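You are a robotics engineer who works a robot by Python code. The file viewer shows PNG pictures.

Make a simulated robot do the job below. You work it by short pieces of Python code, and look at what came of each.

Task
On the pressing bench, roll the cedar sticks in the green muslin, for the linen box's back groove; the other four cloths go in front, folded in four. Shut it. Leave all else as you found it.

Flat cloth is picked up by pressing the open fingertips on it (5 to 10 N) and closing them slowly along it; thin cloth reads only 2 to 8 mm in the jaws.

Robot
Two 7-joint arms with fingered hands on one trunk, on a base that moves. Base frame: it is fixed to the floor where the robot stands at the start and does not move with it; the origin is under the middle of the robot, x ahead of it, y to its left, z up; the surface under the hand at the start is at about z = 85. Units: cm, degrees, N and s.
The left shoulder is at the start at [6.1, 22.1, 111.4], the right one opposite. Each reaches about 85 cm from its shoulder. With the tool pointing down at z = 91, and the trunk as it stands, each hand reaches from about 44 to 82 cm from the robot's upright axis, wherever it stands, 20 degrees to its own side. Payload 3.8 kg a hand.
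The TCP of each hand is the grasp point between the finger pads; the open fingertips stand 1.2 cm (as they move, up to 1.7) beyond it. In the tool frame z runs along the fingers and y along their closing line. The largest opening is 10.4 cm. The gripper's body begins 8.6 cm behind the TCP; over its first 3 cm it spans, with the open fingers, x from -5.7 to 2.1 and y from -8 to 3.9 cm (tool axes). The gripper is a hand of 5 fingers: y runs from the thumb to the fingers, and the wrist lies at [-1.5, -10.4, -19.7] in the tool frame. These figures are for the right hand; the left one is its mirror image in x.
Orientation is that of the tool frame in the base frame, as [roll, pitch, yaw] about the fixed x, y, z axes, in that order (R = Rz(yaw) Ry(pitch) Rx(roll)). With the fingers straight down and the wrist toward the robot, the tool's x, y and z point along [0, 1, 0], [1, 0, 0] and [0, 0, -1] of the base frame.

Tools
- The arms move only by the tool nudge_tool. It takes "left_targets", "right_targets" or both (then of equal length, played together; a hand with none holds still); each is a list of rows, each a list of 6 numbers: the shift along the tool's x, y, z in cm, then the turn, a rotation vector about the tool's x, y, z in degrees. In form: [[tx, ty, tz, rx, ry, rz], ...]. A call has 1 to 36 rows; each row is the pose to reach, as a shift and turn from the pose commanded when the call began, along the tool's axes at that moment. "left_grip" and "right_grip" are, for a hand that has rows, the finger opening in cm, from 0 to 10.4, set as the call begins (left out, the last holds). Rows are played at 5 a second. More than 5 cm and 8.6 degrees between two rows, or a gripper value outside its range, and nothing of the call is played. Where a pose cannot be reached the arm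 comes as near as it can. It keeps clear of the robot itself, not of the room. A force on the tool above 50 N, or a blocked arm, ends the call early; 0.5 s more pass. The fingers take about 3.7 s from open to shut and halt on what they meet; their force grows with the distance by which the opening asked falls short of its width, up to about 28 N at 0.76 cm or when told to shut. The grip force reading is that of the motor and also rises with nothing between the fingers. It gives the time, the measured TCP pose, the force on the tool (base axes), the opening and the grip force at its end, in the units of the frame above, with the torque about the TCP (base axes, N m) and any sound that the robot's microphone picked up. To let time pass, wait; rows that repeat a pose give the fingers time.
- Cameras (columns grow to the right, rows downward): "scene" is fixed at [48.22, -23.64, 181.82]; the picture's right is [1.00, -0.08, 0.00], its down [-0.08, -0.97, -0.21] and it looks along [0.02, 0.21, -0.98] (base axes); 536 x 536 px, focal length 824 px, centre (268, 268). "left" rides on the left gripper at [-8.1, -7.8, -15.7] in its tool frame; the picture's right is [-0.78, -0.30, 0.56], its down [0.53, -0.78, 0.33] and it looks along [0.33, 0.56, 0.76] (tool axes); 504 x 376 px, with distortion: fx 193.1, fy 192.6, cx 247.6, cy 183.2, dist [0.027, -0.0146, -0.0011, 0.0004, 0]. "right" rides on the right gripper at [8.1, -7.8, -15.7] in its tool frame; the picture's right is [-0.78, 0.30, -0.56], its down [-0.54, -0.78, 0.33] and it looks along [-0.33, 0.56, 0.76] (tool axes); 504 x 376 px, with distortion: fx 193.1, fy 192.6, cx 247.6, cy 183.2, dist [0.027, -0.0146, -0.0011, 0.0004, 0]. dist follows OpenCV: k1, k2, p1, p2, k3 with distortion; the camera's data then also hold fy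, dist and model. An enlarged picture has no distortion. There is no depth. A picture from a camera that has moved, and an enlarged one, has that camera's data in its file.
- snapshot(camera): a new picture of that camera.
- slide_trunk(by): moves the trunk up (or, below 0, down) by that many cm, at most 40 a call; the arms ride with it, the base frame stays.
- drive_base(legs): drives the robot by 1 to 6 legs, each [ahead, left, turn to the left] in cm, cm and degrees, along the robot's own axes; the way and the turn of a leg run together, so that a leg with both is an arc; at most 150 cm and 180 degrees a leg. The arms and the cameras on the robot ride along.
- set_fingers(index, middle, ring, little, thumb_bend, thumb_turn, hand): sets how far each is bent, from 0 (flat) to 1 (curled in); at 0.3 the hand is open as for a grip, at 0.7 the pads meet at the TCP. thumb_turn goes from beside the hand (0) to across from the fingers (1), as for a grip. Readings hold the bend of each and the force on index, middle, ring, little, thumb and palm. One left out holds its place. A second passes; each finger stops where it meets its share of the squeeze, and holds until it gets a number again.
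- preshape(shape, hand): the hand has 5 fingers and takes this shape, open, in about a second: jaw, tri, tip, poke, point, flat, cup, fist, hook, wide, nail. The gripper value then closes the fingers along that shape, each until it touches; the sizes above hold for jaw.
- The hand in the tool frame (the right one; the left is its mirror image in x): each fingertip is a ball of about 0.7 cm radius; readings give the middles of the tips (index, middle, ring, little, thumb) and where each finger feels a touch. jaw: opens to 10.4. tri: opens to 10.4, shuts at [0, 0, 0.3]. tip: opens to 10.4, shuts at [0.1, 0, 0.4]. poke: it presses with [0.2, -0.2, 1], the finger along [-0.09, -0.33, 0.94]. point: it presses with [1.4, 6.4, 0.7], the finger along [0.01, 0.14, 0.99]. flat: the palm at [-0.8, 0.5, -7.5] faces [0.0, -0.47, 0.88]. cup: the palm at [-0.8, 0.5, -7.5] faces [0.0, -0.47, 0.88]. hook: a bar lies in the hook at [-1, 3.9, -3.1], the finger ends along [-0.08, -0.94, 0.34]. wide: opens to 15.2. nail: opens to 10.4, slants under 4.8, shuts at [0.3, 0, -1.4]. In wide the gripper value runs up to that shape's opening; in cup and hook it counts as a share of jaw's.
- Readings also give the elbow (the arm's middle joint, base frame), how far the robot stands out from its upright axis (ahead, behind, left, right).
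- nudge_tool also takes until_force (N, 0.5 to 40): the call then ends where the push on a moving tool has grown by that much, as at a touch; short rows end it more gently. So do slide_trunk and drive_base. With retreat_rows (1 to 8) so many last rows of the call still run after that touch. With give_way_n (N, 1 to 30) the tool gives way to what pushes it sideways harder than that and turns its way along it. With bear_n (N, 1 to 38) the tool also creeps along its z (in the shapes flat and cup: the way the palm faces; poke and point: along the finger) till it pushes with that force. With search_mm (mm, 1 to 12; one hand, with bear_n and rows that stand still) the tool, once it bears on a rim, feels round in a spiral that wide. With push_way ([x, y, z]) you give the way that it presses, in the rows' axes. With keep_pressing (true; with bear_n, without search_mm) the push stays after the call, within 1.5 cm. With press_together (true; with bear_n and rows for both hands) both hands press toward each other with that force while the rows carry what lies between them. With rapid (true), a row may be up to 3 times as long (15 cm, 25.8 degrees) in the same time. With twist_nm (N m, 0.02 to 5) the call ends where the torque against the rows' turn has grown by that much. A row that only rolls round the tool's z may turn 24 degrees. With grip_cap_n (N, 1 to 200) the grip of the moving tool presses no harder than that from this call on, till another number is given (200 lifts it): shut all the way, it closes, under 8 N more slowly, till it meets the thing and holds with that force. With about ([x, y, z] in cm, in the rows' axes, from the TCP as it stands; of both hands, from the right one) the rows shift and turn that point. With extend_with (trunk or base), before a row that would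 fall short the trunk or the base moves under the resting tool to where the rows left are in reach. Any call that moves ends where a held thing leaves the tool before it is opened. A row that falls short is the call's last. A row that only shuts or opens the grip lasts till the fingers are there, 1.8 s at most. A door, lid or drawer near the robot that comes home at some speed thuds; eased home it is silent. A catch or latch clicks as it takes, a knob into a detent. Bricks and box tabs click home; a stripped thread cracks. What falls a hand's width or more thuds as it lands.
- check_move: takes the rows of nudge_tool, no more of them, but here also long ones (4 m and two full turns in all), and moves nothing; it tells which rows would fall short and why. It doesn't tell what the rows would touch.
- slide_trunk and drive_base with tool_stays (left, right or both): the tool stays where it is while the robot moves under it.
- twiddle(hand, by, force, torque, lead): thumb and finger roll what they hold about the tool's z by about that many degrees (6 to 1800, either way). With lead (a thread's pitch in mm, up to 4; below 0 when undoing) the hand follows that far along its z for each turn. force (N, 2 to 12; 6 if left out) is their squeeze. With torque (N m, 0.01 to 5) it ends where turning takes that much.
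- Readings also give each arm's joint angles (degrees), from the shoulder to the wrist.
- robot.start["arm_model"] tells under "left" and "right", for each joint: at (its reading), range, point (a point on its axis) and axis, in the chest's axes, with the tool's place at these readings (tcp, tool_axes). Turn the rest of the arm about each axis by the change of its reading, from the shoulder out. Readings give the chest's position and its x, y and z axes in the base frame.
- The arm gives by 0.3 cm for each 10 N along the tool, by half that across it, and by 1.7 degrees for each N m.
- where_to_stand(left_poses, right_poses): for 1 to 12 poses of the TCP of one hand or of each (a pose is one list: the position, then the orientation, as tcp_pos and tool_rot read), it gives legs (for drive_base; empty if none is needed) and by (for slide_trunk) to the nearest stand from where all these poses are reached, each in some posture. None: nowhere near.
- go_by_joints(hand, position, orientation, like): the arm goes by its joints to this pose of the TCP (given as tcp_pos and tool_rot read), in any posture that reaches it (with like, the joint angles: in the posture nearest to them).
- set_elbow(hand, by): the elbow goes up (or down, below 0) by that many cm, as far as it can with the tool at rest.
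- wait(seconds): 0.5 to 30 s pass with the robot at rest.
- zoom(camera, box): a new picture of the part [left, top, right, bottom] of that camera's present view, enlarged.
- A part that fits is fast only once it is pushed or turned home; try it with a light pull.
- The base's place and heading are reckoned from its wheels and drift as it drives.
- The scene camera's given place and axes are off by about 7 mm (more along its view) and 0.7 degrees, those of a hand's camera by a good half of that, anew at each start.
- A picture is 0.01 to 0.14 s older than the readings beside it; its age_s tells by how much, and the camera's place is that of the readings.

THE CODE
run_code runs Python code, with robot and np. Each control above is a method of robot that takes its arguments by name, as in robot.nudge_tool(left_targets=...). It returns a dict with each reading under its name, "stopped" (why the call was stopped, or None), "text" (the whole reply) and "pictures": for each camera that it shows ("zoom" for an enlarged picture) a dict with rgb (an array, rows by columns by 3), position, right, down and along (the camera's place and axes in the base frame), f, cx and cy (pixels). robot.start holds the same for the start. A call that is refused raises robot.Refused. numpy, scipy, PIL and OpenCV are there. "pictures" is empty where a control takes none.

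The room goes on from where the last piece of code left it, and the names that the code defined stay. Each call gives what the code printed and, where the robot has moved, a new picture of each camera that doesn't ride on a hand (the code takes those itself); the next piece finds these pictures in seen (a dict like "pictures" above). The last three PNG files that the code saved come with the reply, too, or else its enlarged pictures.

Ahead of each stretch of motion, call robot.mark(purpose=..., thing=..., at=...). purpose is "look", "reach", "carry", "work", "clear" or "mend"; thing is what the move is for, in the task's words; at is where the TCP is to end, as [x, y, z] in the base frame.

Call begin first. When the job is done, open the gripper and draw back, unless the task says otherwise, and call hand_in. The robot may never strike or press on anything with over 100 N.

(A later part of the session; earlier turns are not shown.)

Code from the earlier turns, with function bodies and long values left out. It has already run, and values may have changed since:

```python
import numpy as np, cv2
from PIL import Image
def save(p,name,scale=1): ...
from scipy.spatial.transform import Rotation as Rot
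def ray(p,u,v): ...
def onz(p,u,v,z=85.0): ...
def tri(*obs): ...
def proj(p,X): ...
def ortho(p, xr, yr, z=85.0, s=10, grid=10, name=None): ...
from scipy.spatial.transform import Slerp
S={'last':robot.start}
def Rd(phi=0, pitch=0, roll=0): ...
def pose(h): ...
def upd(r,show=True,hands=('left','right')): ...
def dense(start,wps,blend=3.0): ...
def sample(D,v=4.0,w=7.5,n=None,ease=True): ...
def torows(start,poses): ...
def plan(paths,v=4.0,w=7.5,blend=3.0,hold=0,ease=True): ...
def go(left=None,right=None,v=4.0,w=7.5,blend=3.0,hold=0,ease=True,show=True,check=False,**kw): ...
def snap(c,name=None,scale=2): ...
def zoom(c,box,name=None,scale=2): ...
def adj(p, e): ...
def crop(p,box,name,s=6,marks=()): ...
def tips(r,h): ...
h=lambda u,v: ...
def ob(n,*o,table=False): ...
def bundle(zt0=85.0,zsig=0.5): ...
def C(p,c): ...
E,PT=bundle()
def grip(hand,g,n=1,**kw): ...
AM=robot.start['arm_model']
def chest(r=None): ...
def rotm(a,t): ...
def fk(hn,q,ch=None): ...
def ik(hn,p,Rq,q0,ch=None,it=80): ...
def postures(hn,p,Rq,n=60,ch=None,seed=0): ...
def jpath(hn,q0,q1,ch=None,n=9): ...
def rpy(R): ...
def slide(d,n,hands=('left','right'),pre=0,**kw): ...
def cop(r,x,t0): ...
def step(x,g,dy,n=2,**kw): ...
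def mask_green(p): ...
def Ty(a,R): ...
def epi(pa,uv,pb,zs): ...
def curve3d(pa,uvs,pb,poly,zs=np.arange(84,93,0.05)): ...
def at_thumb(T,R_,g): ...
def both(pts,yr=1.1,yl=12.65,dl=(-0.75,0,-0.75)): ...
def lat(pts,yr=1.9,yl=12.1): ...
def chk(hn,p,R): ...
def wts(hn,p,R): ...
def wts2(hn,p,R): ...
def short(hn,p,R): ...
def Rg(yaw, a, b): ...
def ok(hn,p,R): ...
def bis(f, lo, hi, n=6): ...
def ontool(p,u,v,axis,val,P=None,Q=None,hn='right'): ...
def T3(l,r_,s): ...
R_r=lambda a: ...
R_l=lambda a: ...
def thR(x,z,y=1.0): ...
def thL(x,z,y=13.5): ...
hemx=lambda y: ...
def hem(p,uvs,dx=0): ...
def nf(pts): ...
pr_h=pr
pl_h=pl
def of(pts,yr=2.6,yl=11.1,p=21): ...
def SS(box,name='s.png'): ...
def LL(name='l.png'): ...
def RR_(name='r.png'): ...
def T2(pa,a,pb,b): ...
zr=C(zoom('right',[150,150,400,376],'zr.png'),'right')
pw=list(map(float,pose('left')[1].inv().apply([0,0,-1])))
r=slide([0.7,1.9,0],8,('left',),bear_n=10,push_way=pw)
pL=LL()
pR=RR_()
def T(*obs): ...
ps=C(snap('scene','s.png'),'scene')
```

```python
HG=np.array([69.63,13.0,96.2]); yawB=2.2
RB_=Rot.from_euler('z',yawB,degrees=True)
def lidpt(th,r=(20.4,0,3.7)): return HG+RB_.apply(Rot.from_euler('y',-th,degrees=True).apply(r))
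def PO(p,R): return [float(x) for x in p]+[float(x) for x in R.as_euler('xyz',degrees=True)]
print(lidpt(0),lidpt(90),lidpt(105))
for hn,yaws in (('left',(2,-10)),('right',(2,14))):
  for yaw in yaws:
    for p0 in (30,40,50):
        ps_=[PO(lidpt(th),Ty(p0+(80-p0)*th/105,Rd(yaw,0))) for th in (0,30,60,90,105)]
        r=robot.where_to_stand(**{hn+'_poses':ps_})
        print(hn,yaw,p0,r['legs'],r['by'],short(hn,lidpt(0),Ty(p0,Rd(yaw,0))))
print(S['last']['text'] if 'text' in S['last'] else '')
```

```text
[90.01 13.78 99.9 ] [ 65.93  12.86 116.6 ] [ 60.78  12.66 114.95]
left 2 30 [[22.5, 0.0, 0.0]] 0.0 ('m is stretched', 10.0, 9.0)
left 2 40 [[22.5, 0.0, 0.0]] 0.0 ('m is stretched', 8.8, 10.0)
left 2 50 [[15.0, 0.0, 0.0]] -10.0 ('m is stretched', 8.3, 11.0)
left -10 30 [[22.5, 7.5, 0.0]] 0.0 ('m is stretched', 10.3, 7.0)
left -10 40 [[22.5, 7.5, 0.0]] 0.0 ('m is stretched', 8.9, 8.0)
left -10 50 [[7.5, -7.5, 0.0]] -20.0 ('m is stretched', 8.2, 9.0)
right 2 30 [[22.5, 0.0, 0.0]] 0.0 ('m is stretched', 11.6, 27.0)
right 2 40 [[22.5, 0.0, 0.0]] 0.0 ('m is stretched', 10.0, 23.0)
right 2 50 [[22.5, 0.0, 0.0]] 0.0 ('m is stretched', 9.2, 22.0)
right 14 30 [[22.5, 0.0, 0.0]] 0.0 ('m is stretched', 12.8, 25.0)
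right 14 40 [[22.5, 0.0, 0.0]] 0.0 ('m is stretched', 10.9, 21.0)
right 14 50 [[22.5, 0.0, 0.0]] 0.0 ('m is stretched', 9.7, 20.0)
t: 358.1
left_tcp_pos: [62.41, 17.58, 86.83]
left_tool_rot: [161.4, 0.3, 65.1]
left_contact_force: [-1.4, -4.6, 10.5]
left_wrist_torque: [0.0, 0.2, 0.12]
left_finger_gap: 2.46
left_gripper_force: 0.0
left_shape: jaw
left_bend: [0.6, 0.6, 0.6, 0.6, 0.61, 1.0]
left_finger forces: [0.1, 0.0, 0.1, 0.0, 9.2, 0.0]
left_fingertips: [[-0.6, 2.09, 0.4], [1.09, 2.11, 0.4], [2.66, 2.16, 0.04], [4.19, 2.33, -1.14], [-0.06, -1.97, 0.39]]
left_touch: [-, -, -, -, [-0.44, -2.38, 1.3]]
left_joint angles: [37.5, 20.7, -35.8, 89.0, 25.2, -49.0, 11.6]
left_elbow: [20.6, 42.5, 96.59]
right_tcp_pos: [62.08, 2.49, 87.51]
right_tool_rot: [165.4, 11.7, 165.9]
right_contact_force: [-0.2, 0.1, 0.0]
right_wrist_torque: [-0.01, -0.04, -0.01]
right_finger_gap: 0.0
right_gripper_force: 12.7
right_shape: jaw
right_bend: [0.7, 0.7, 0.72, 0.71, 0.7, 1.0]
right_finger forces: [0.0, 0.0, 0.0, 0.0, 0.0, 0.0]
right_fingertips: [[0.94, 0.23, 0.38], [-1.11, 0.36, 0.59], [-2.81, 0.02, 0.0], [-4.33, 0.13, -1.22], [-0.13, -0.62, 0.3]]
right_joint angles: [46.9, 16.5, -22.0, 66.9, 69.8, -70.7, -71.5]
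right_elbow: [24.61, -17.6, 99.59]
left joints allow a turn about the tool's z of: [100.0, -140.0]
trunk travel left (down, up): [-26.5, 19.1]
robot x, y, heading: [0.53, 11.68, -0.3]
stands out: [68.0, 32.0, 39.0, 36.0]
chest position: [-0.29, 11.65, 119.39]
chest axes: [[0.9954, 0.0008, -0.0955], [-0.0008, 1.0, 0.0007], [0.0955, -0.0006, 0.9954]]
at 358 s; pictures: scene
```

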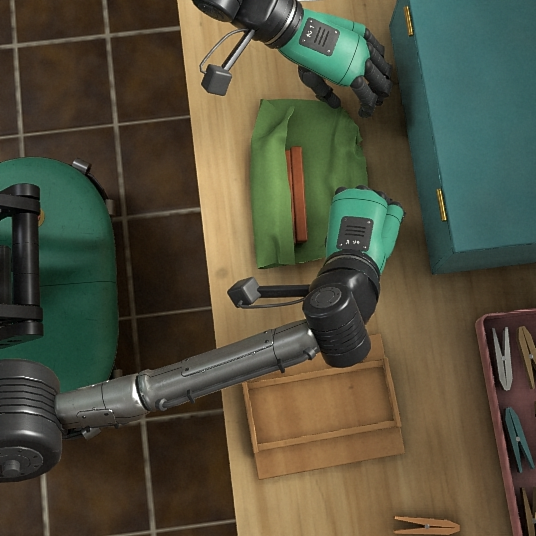

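```python
for hn in ('left','right'):
    print(hn,AM[hn]['range']); print(np.round(AM[hn]['point'],1).tolist(), AM[hn]['at'], AM[hn]['tcp'])
for uv in [(235,480),(233,650),(228,412),(165,325),(235,745)]:
    print(uv,[onz(ps,uv[0]/2,uv[1]/2,z).round(1) for z in (15,28)])
print('knee',[onz(ps,40,250,z).round(1) for z in (55,65,75)])
BASE=np.array([0.53,11.68,-0.3])
def chest_at(x,y,hd,dz=0,base=None,ch=None):
    cp,cR=ch or chest(); b=np.array(S['last']['robot x, y, heading']) if base is None else base
    R1=Rot.from_euler('z',hd-b[2],degrees=True).as_matrix()
    return (np.array([x,y,dz])+R1@(cp-np.array([b[0],b[1],0])),R1@cR)
ql=S['last']['left_joint angles']; qr=S['last']['right_joint angles']
for (x,y,hd,dz) in [(0.5,11.7,0,0),(7,11.7,0,0),(7,11.7,0,-7),(7,5,0,-7),(7,11.7,-10,0),(7,11.7,-15,0),(7,11.7,-15,-7),(4,11.7,-25,0),(0.5,11.7,-25,-7)]:
    ch=chest_at(x,y,hd,dz); out=[]
    for yaw,p0 in ((2,40),(-10,45),(-10,55)):
        q,e=ik('left',lidpt(0),Ty(p0,Rd(yaw,0)),ql,ch); out.append((round(e,1),round(q[3])))
    print((x,y,hd,dz),out)
```

```text
left [[-66.0, 170.0], [-23.0, 147.0], [-147.0, 147.0], [2.0, 144.0], [-164.0, 164.0], [-115.0, 115.0], [-172.0, 172.0]]
[[4.0, 15.2, 0.0], [4.0, 22.1, 0.0], [9.5, 28.6, 1.9], [24.0, 42.0, 8.0], [28.4, 33.5, 13.4], [32.4, 13.4, 21.9], [36.4, 13.3, 18.2]] [108.85, 48.1, -69.63, 118.52, 73.28, -97.51, 65.7] [46.02, 11.84, 4.28]
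right [[-66.0, 170.0], [-23.0, 147.0], [-147.0, 147.0], [2.0, 144.0], [-164.0, 164.0], [-115.0, 115.0], [-172.0, 172.0]]
[[4.0, -15.2, 0.0], [4.0, -22.1, 0.0], [2.2, -30.4, 2.2], [0.7, -50.0, 8.7], [10.7, -47.5, 12.2], [29.8, -37.0, 16.9], [33.9, -37.0, 13.2]] [38.75, 108.96, -14.03, 124.36, 93.29, -60.4, 32.58] [43.8, -35.55, -0.47]
(235, 480) [array([22.8, 22.4, 15. ]), array([24.8, 18.8, 28. ])]
(233, 650) [array([21.9,  4.5, 15. ]), array([24. ,  2.4, 28. ])]
(228, 412) [array([22.4, 29.8, 15. ]), array([24.4, 25.6, 28. ])]
(165, 325) [array([16.1, 39.9, 15. ]), array([18.6, 35. , 28. ])]
(235, 745) [array([21.7, -5.1, 15. ]), array([23.8, -6.5, 28. ])]
knee [array([16.7, 10.6, 55. ]), array([19.2,  7.9, 65. ]), array([21.7,  5.2, 75. ])]
(0.5, 11.7, 0, 0) [(np.float64(9.6), 10), (np.float64(7.7), 15), (np.float64(14.0), 15)]
(7, 11.7, 0, 0) [(np.float64(2.7), 15), (np.float64(0.2), 11), (np.float64(0.3), 9)]
(7, 11.7, 0, -7) [(np.float64(0.1), 11), (np.float64(0.0), 29), (np.float64(0.0), 33)]
(7, 5, 0, -7) [(np.float64(0.0), 37), (np.float64(0.0), 42), (np.float64(0.0), 44)]
(7, 11.7, -10, 0) [(np.float64(0.0), 46), (np.float64(0.0), 50), (np.float64(0.0), 49)]
(7, 11.7, -15, 0) [(np.float64(0.0), 57), (np.float64(0.0), 59), (np.float64(0.0), 59)]
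(7, 11.7, -15, -7) [(np.float64(0.0), 61), (np.float64(0.0), 64), (np.float64(0.0), 65)]
(4, 11.7, -25, 0) [(np.float64(0.0), 61), (np.float64(0.0), 63), (np.float64(0.0), 63)]
(0.5, 11.7, -25, -7) [(np.float64(0.0), 49), (np.float64(0.0), 53), (np.float64(0.0), 55)]
at 358 s; pictures: none, as the robot has not moved
```

```python
robot.mark(purpose='clear',thing='green muslin',at=[61,16,95])
slide([0.2,0,-0.5],2,('right',))
grip('right',2.4,4)
Pl,Ql=pose('left'); Pr,Qr=pose('right')
RH0=Ty(30,Rd(2,0))
wl=[(Pl+[-0.3,0,5],Ql),([63,15.5,100],Slerp([0,1],Rot.concatenate([Ql,RH0]))(0.5)),([72.5,12.3,106],RH0)]
wr=[(Pr+[0,0,4],Qr),([56,-3,96],Qr),([47,-9,99],Ty(20,Rd(60,15)))]
go(left=wl,right=wr,check=True)
robot.mark(purpose='reach',thing="linen box's lid handle",at=[89.5,12.2,99.4])
r=go(left=wl,right=wr,v=3.0,left_grip=3.2)
pl1=LL(); pm=SS([220,70,420,290])
```

```text
t 358.9 stopped: None
  right [62.3   2.55 87.02] [165.4  11.7 166. ] F [-0.1  0.2  0.2] gap 0.0 gf 13.3 ff [0.0, 0.0, 0.1, 0.0, 0.1, 0.0]
  >> right joints allow a turn about the tool's z of: [120.0, -50.0]
   torque right [-0.03, -0.01, 0.01] None
t 360.8 stopped: None
  right [62.28  2.54 87.06] [165.4  11.7 165.9] F [-0.2 -0.2  1.2] gap 2.21 gf 0.1 ff [0.0, 0.0, 0.0, 0.0, 0.8, 0.0]
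  >> right joints allow a turn about the tool's z of: [120.0, -50.0]
8 rows: every row is in reach
left fingertips at the last pose, as now bent (base frame): [[74.5, 11.9, 105.9], [74.6, 13.6, 106.0], [74.3, 15.2, 106.3], [73.8, 16.7, 107.4], [70.9, 12.4, 104.0]]
right fingertips at the last pose, as now bent (base frame): [[47.4, -6.9, 99.3], [48.8, -7.8, 99.8], [49.9, -8.6, 100.6], [50.7, -9.5, 102.2], [46.4, -10.5, 97.9]]
t 363.3 stopped: None
  left [ 72.58  12.49 105.24] [150.1   0.7  91.8] F [ 0.6 -0.2  0.2] gap 3.16 gf 0.1 ff [0.0, 0.1, 0.1, 0.0, 0.0, 0.0]
  right [47.08 -8.92 99.03] [154.8  16.9 148.3] F [0.1 0.2 0. ] gap 2.46 gf 0.0 ff [0.0, 0.1, 0.1, 0.0, 0.1, 0.1]
  >> left joints allow a turn about the tool's z of: [90.0, -60.0]
  >> right joints allow a turn about the tool's z of: [110.0, -170.0]
at 363 s; pictures: scene, l.png, s.png
```

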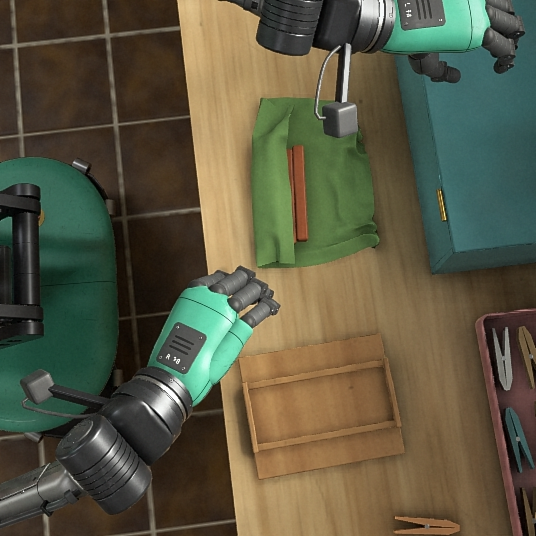

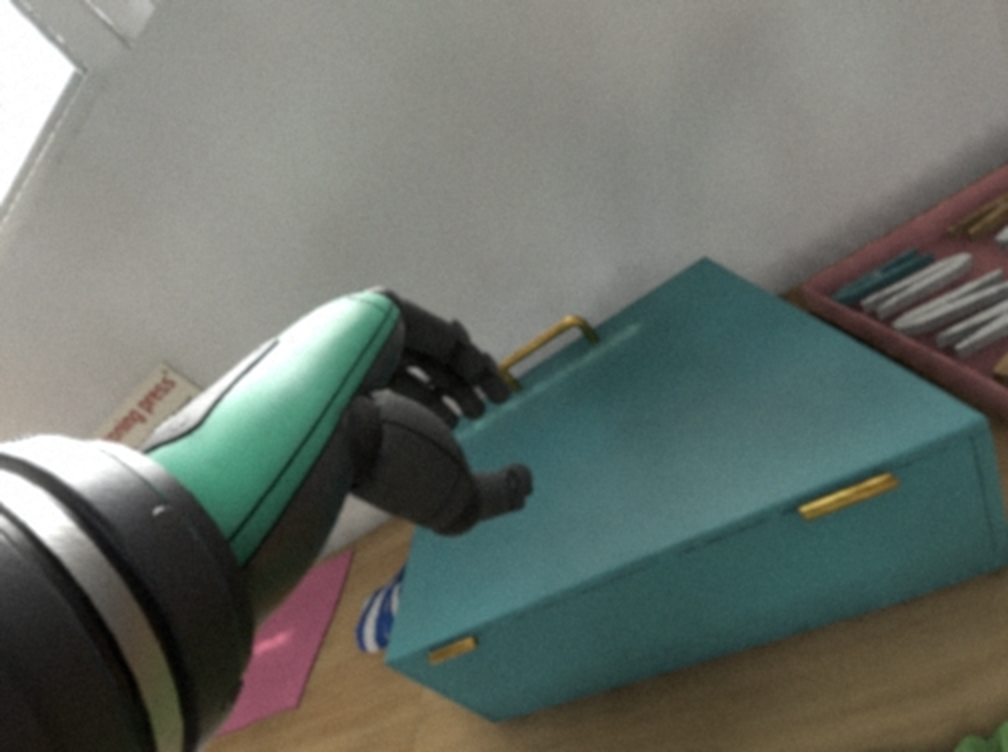

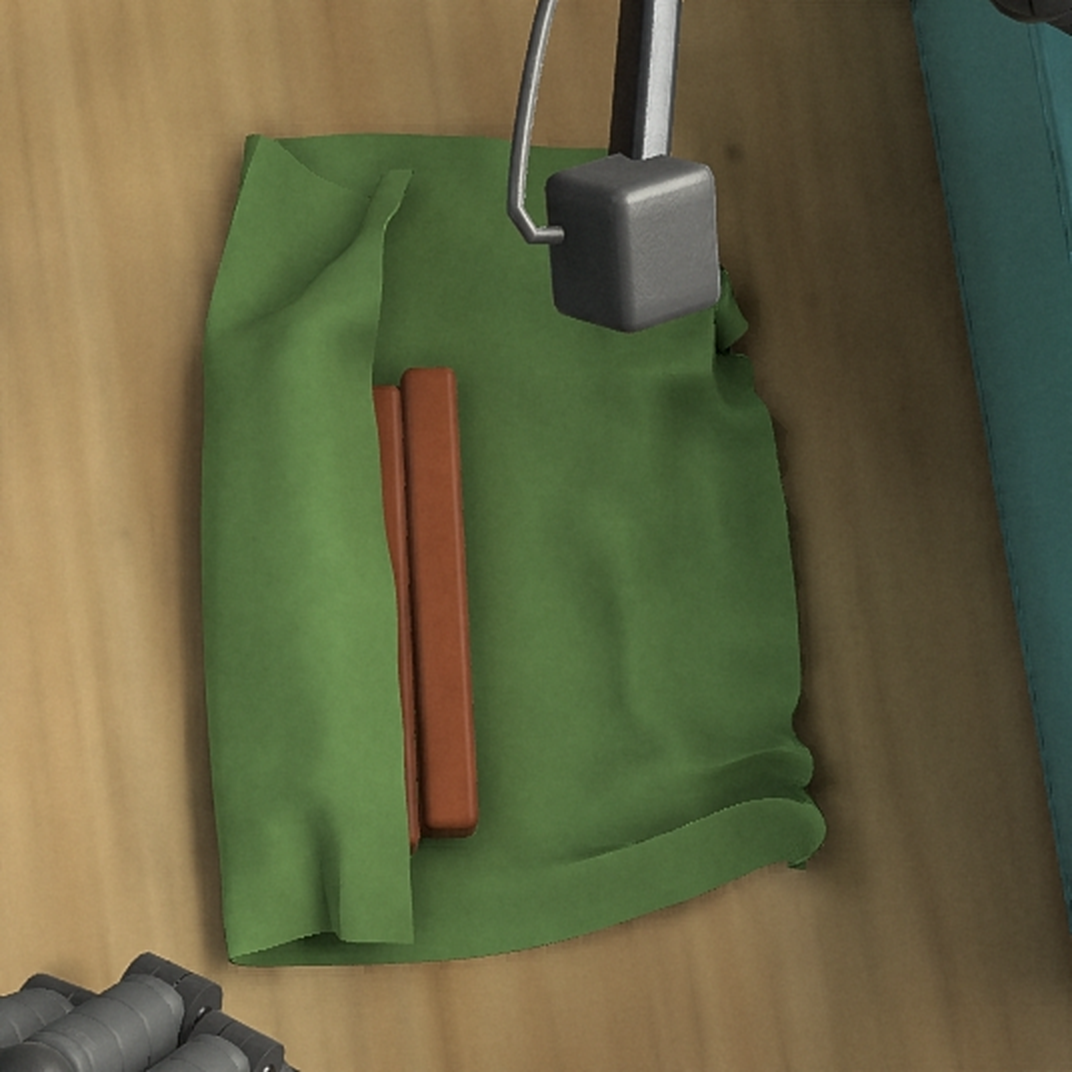

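```python
r=upd(robot.drive_base(legs=[[12,0,0]]))
print(r['robot x, y, heading'],r['left_elbow'],r['left_joint angles'],r['chest position'])
pl2=LL(); z2=C(zoom('left',[230,170,340,270],'z2.png'),'left')
```

```text
t 365.0 stopped: None
  left [ 84.45  12.4  105.37] [150.    0.7  91.8] F [ 0.  -0.7  0.3] gap 3.16 gf 0.0 ff [0.0, 0.0, 0.0, 0.0, 0.0, 0.0]
  right [59.   -9.02 99.  ] [154.8  17.1 148.3] F [0.  0.4 0.1] gap 2.46 gf 0.0 ff [0.0, 0.0, 0.1, 0.0, 0.1, 0.0]
[12.04, 11.68, -0.0] [42.31, 33.9, 106.19] [65.7, 4.4, -45.5, 71.5, -3.0, -64.6, 48.3] [11.74, 11.62, 119.36]
at 365 s; pictures: scene, l.png, z2.png
```

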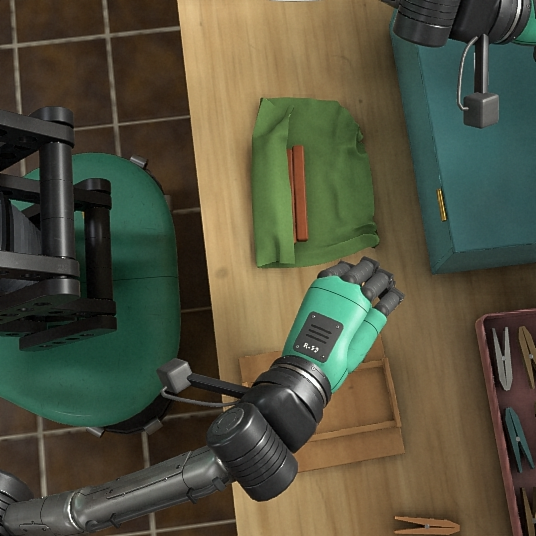

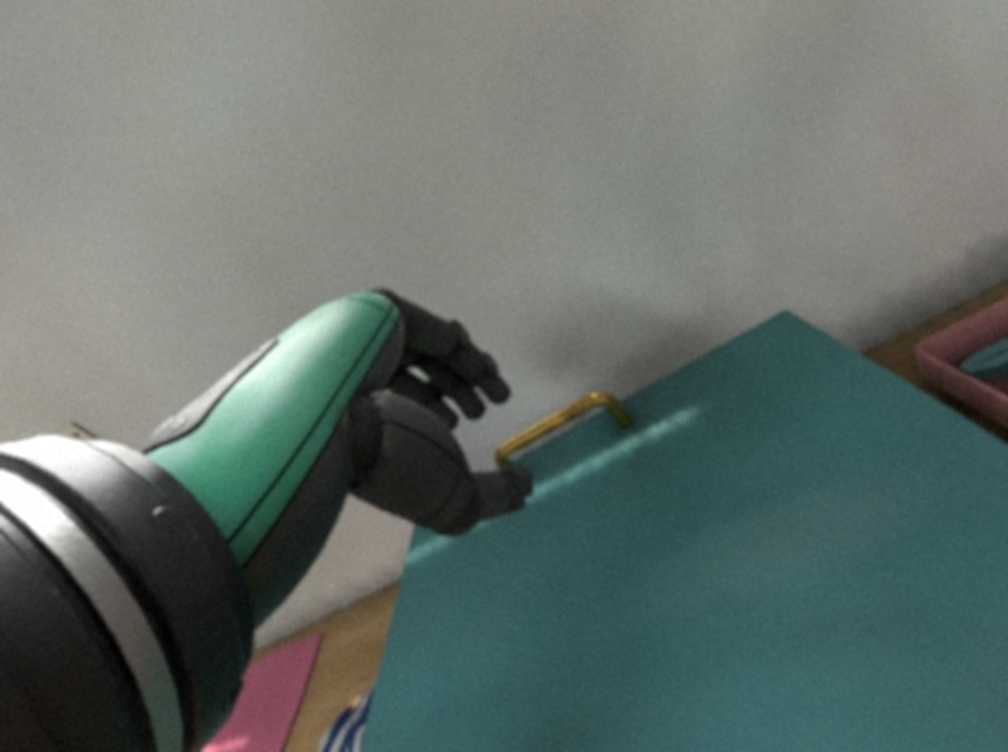

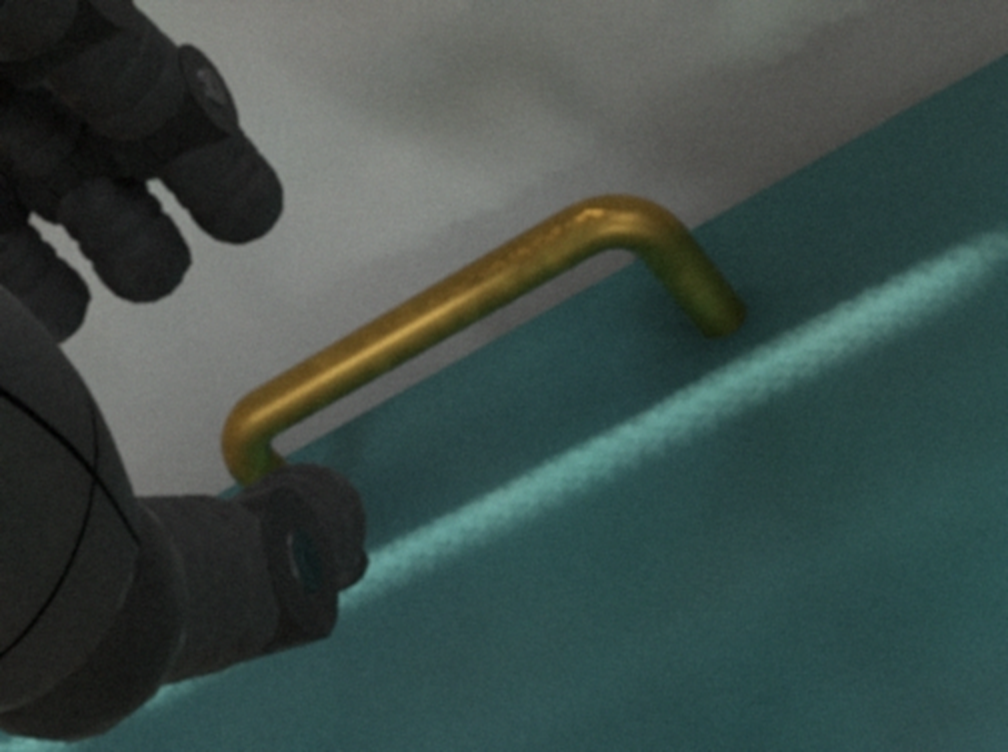

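```python
print('R top',T((pl1,576,321),(z2,625,218)),T((pL,345,148),(z2,625,218)),T((pR,811,428),(z2,625,218)))
print('L top',T((pL,287,212),(z2,246,428)),T((pR,768,358),(z2,246,428)))
print('R foot',T((pl1,594,338),(z2,722,318)))
print('far right corner',T((pl1,705,257),(pl2,786,311)),onz(pl2,393,155.5,96.7))
print('near corners',onz(pl1,985/2,420/2,96.7),onz(pl1,386/2,660/2,96.7))
# raw (told frame) of left camera
def unC(p,c): return adj(p,-E[c])
print('told',T((unC(pl1,'left'),576,321),(unC(z2,'left'),625,218)),T((unC(pL,'left'),345,148),(unC(z2,'left'),625,218)),T((unC(pL,'left'),287,212),(unC(z2,'left'),246,428)))
```

```text
R top (array([91.13,  8.79, 99.59]), [0.12, 0.12]) (array([91.28,  8.92, 99.58]), [0.25, 0.25]) (array([ 89.91,   8.9 , 100.24]), [0.5, 0.5])
L top (array([90.93, 17.16, 99.56]), [0.05, 0.05]) (array([90.39, 17.16, 99.84]), [0.33, 0.33])
R foot (array([89.62,  8.18, 97.92]), [0.11, 0.11])
far right corner (array([93.25, -3.1 , 97.26]), [0.12, 0.12]) [94.03 -3.45 96.7 ]
near corners [70.52 -4.2  96.7 ] [69.16 28.16 96.7 ]
told (array([91.3 ,  8.78, 99.44]), [0.08, 0.08]) (array([91.12,  8.69, 99.57]), [0.03, 0.03]) (array([90.82, 16.85, 99.67]), [0.14, 0.14])
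at 365 s; pictures: none, as the robot has not moved
```

```python
G0=np.array([90.8,12.0,99.65]); zt=RH0.apply([0,0,1])
wl=[(G0-3.5*zt,RH0),(G0-0.6*zt,RH0)]
go(left=wl,check=True)
r=go(left=wl,v=1.2)
print(r['left_joint angles'])
z3=C(zoom('left',[200,160,320,270],'z3.png'),'left')
```

```text
4 rows: every row is in reach
left fingertips at the last pose, as now bent (base frame): [[92.8, 11.5, 100.9], [92.8, 13.2, 100.9], [92.6, 14.8, 101.2], [92.2, 16.3, 102.3], [88.7, 11.9, 98.6]]
t 367.2 stopped: None
  left [ 90.68  11.96 100.07] [150.1   1.1  91.8] F [ 0.3 -0.4  0.3] gap 3.16 gf 0.0 ff [0.0, 0.1, 0.0, 0.1, 0.0, 0.0]
  >> left joints allow a turn about the tool's z of: [40.0, -20.0]
[74.1, -2.6, -52.4, 42.5, -1.5, -46.5, 55.1]
at 367 s; pictures: scene, z3.png
```

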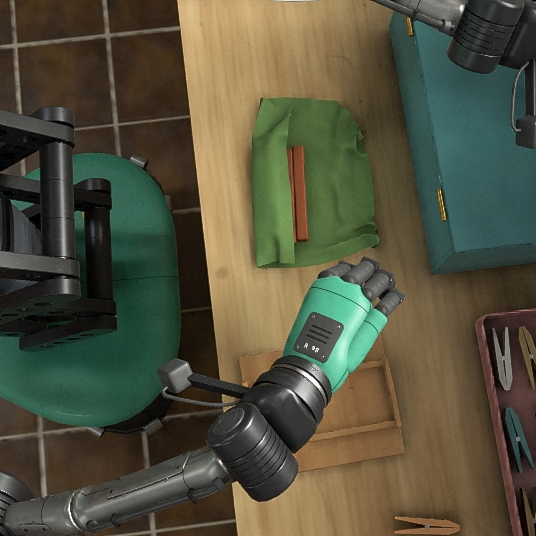

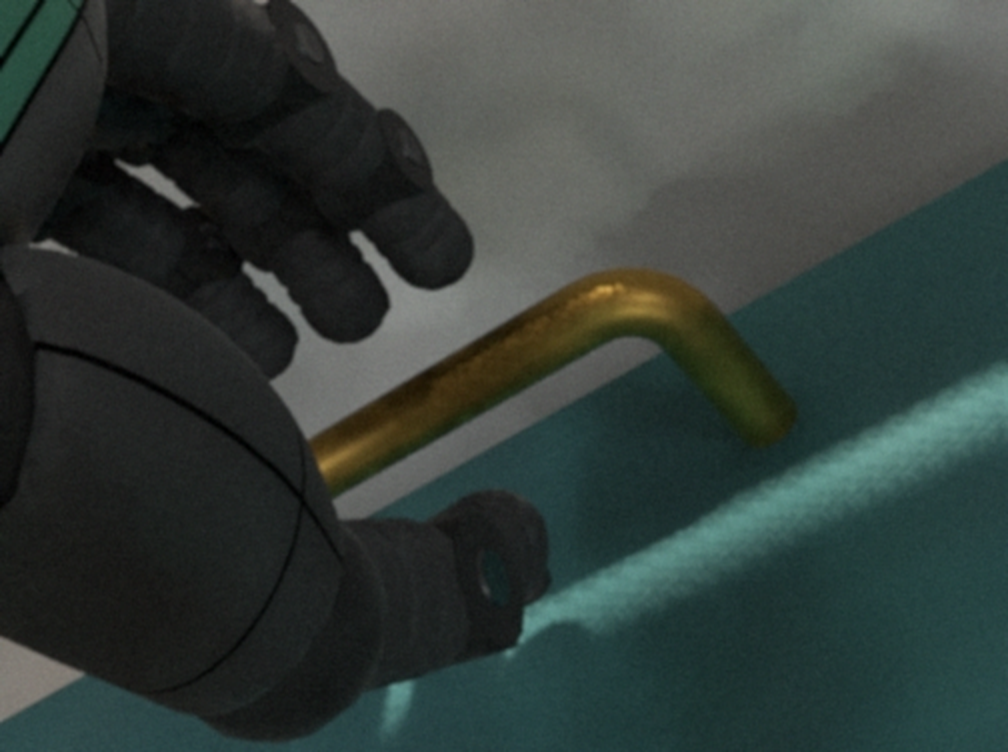

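```python
a=T((unC(z2,'left'),625,218),(unC(z3,'left'),642,298)); b=T((unC(z2,'left'),722,318),(unC(z3,'left'),768,420))
print(a,b, T((z2,625,218),(z3,642,298)))
P,Q=pose('left'); print(Q.inv().apply(a[0]-P))
```

```text
(array([90.94,  8.62, 99.71]), [0.01, 0.01]) (array([90.93,  8.37, 96.76]), [0.03, 0.03]) (array([90.71,  8.58, 99.86]), [0.0, 0.0])
[-3.34 -0.08  0.44]
at 367 s; pictures: none, as the robot has not moved
```

```python
upd(robot.nudge_tool(left_targets=[[0,-0.1,0.35,0,0,0],[0,-0.15,0.7,0,0,0]]),True,('left',))
r=grip('left',0,6,grip_cap_n=18)
print(r['left_touch'],r['left_wrist_torque'])
```

```text
t 368.2 stopped: None
  left [90.9  12.01 99.37] [150.2   1.1  91.8] F [0.3 0.  0.5] gap 3.16 gf 0.0 ff [0.0, 0.1, 0.0, 0.0, 0.0, 0.1]
  >> left joints allow a turn about the tool's z of: [30.0, -20.0]
t 371.3 stopped: None
  left [91.01 12.11 99.23] [150.3   0.5  92. ] F [ 3.5 -0.7  0.2] gap 0.0 gf 18.1 ff [14.7, 1.1, 0.9, 6.3, 16.8, 0.0]
  >> left joints allow a turn about the tool's z of: [30.0, -20.0]
[[-1.31, 0.28, -0.59], [1.15, 0.19, -0.33], [2.68, 0.17, -0.45], [4.03, 0.4, -1.04], [-0.33, -0.66, -0.6]] [0.26, 0.05, 0.15]
at 371 s; pictures: scene
```

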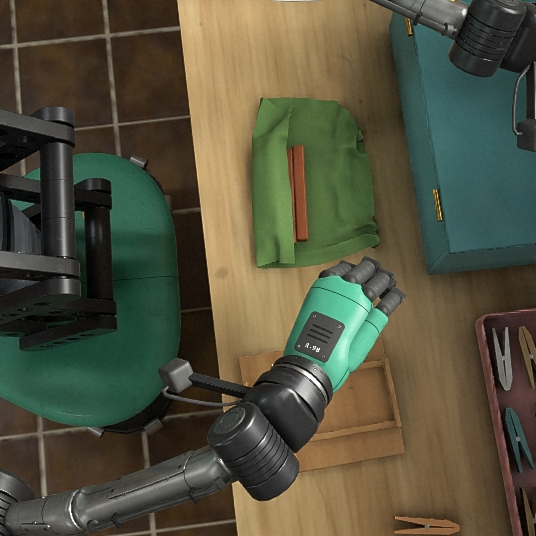

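```python
P0,Q0=pose('left'); boff=np.array([0,-0.2,-0.6]); bar0=P0+Q0.apply(boff)
HG=np.array([69.3,bar0[1],96.1]); RB_=Rot.from_euler('z',1.0,degrees=True)
rr=RB_.inv().apply(bar0-HG); print(bar0,rr)
def lidpose(th,k=0.75,dr=0.0):
    R=Ty(k*th,Q0); b=HG+RB_.apply(Rot.from_euler('y',-th,degrees=True).apply(rr*(1+dr/np.linalg.norm(rr))))
    return (b-R.apply(boff),R)
print([short('left',*lidpose(t)) for t in (30,60,90,105,120,140)])
robot.mark(purpose='work',thing="linen box's lid: open it",at=[float(x) for x in lidpose(100)[0]])
r=go(left=[lidpose(t) for t in range(5,31,5)],v=1.3,blend=1,until_force=20)
pL=LL(); pR=RR_()
```

```text
[90.54 12.1  99.65] [21.24 -0.37  3.55]
['OK', 'OK', 'OK', 'OK', 'OK', 'OK']
t 376.2 stopped: None
  left [ 86.42  11.89 109.65] [127.3   0.8  91.3] F [ 2.1 -3.8 -1.3] gap 0.0 gf 18.6 ff [8.7, 1.2, 0.8, 10.4, 18.7, 0.1]
  >> left joints allow a turn about the tool's z of: [60.0, -80.0]
at 376 s; pictures: scene, l.png, r.png
```

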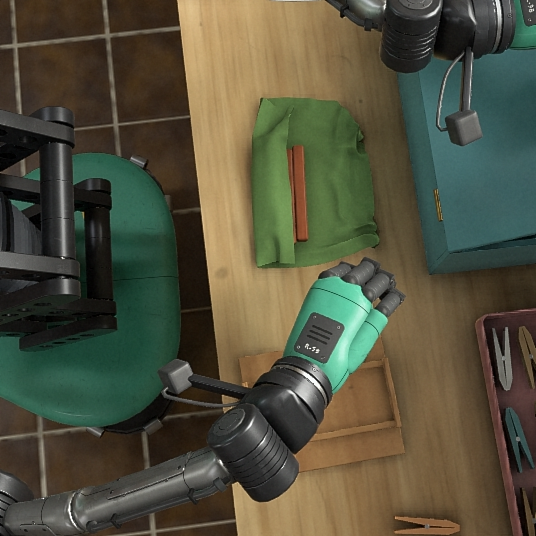

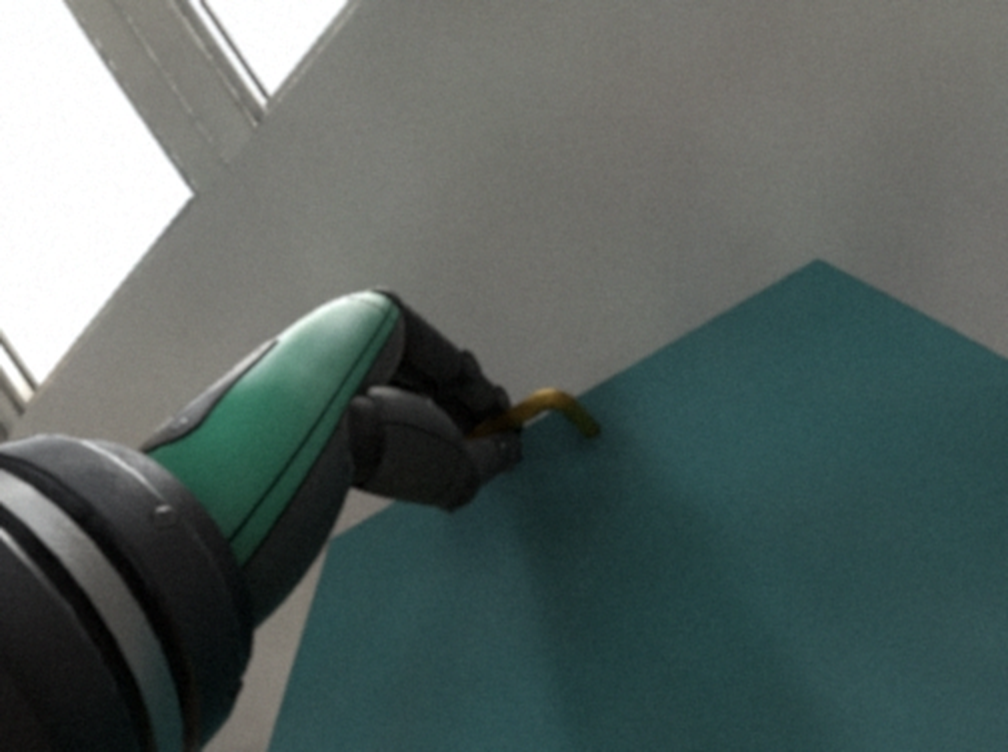

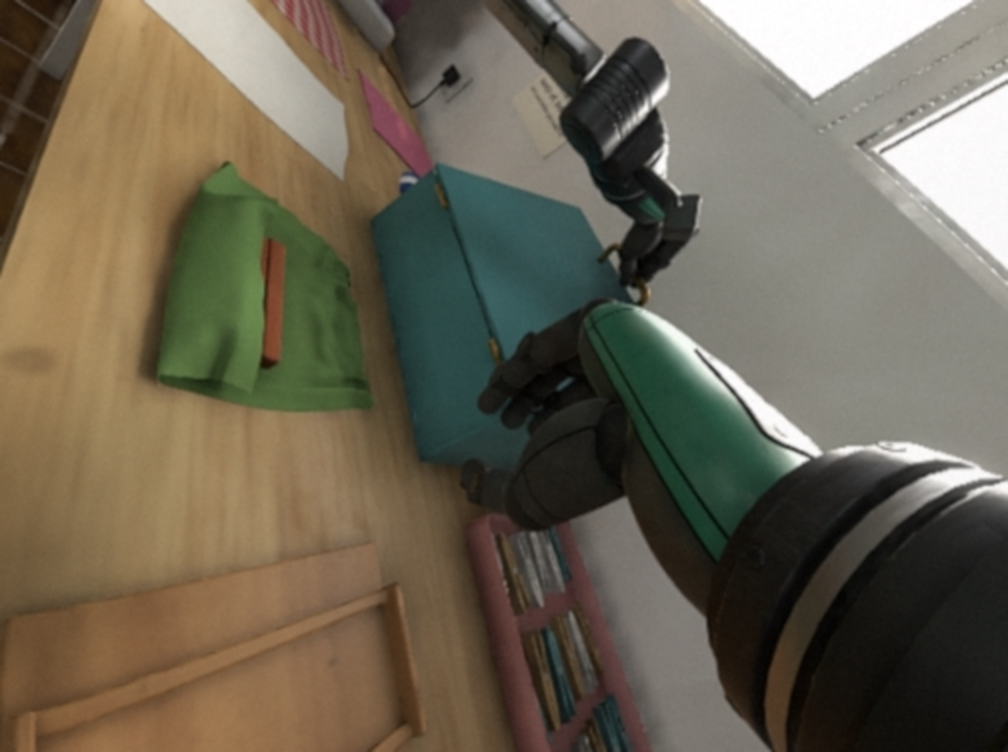

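```python
HG[1]-=0.25
r=go(left=[lidpose(t) for t in range(35,86,5)],v=1.6,blend=1,until_force=12)
print(r['left_wrist_torque'],r['left_elbow'],r['left_finger forces'])
pL=LL(); pR=RR_()
```

```text
t 384.9 stopped: None
  left [ 68.18  11.73 117.94] [86.7  2.1 91. ] F [1.4 0.8 0.2] gap 0.0 gf 17.9 ff [4.9, 0.4, 1.0, 13.6, 17.6, 0.1]
  >> left joints allow a turn about the tool's z of: [320.0, -110.0]
[0.37, -0.12, 0.47] [37.6, 43.0, 101.61] [4.9, 0.4, 1.0, 13.6, 17.6, 0.1]
at 385 s; pictures: scene, l.png, r.png
```

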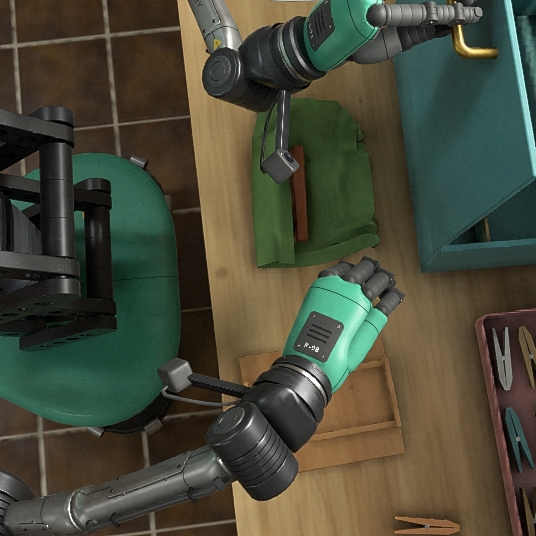

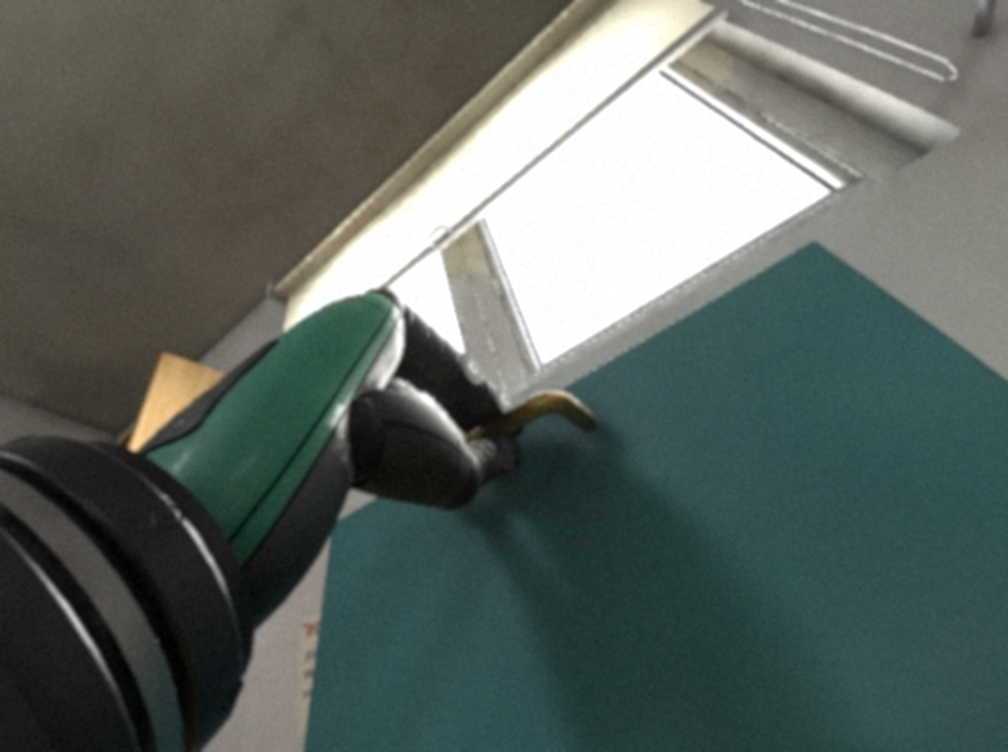

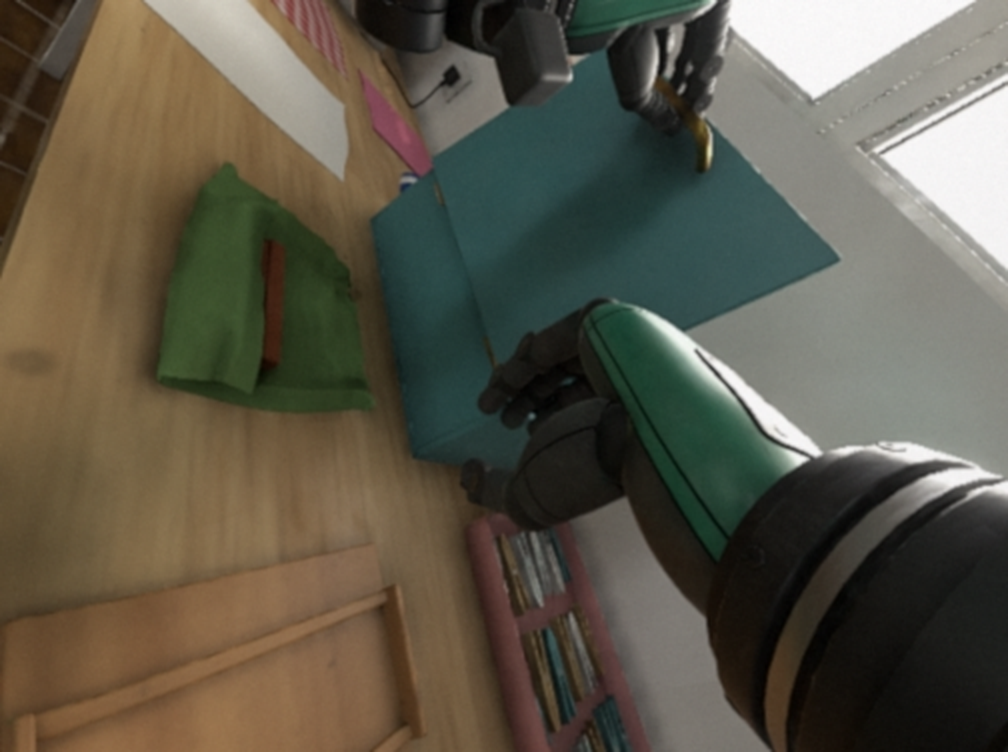

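```python
r=go(left=[lidpose(t) for t in range(88,104,3)],v=0.6,blend=1,until_force=2.5)
print(r['left_wrist_torque'],r['left_elbow'],r['left_finger forces'])
pR=RR_(); pm=SS([376,0,536,290])
```

```text
t 385.9 stopped: stopped in row 3 (left hand): the force on the tool changed by as much as was asked; the commanded pose now lies on the row's line, as far along as the tool got
  left [ 67.99  11.76 117.91] [85.5  1.9 91.3] F [0.3 0.5 2.2] gap 0.0 gf 17.7 ff [5.5, 0.5, 1.3, 13.5, 16.5, 0.0]
  >> left joints allow a turn about the tool's z of: [320.0, -110.0]
  >> stopped in row 3 (left hand): the force on the tool changed by as much as was asked; the commanded pose now lies on the row's line, as far along as the tool got
[0.39, 0.02, 0.41] [37.6, 42.9, 101.48] [5.5, 0.5, 1.3, 13.5, 16.5, 0.0]
at 386 s; pictures: scene, r.png, s.png
```

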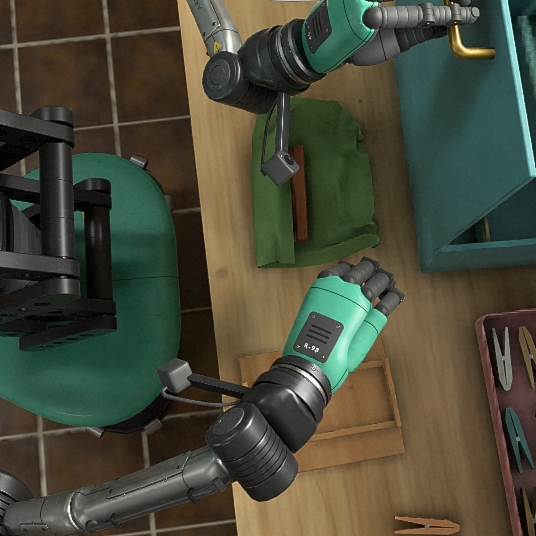

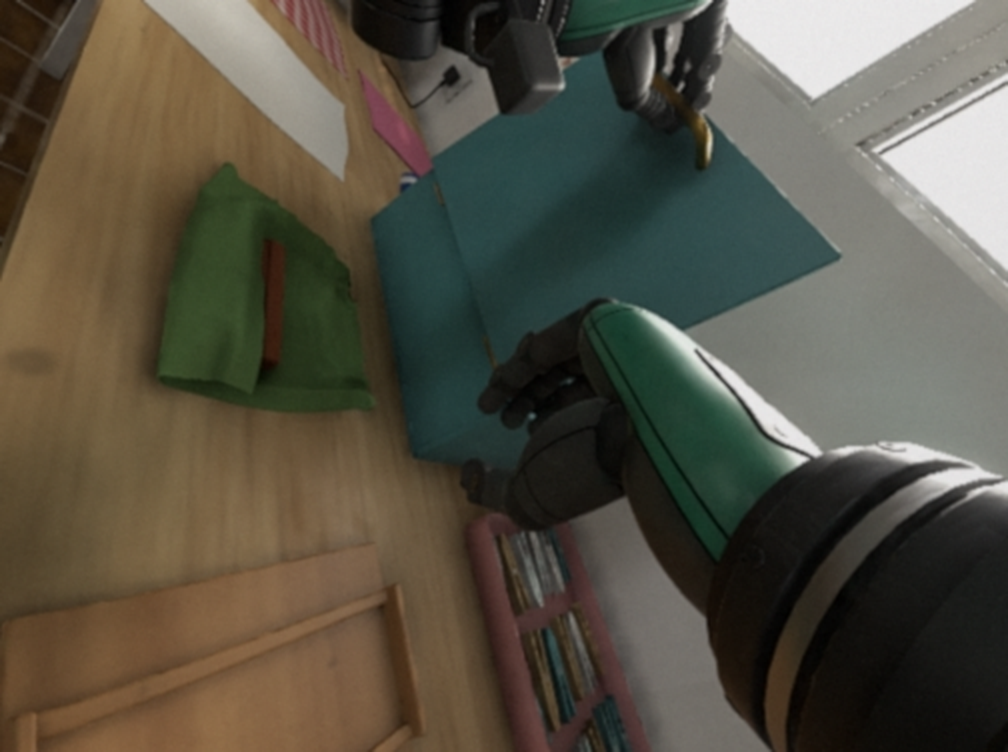

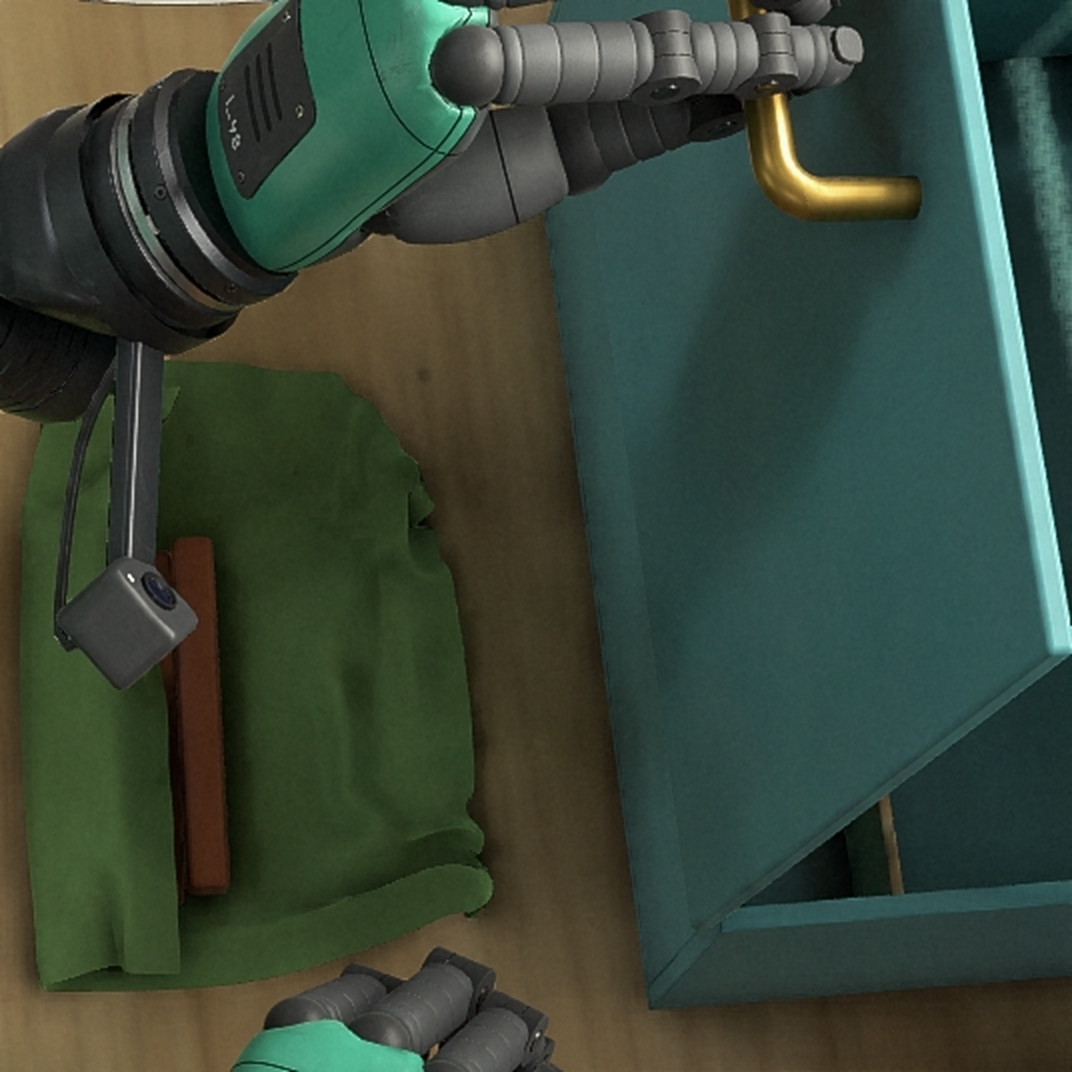

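```python
HG[2]+=0.1
r=go(left=[lidpose(t) for t in range(89,102,3)],v=0.6,blend=1,until_force=4.5)
print(r['left_wrist_torque'],r['left_elbow'],r['left_finger forces'])
pR=RR_(); pm=SS([376,0,536,290])
```

```text
t 387.4 stopped: stopped in row 4 (left hand): the force on the tool changed by as much as was asked; the commanded pose now lies on the row's line, as far along as the tool got
  left [ 66.94  11.65 117.84] [83.   1.9 90.4] F [0.5 4.1 2. ] gap 0.0 gf 18.2 ff [4.6, 0.9, 1.0, 13.3, 16.1, 0.1]
  >> left joints allow a turn about the tool's z of: [310.0, -110.0]
  >> stopped in row 4 (left hand): the force on the tool changed by as much as was asked; the commanded pose now lies on the row's line, as far along as the tool got
[0.36, -0.04, 0.47] [37.3, 43.19, 101.3] [4.6, 0.9, 1.0, 13.3, 16.1, 0.1]
at 387 s; pictures: scene, r.png, s.png
```

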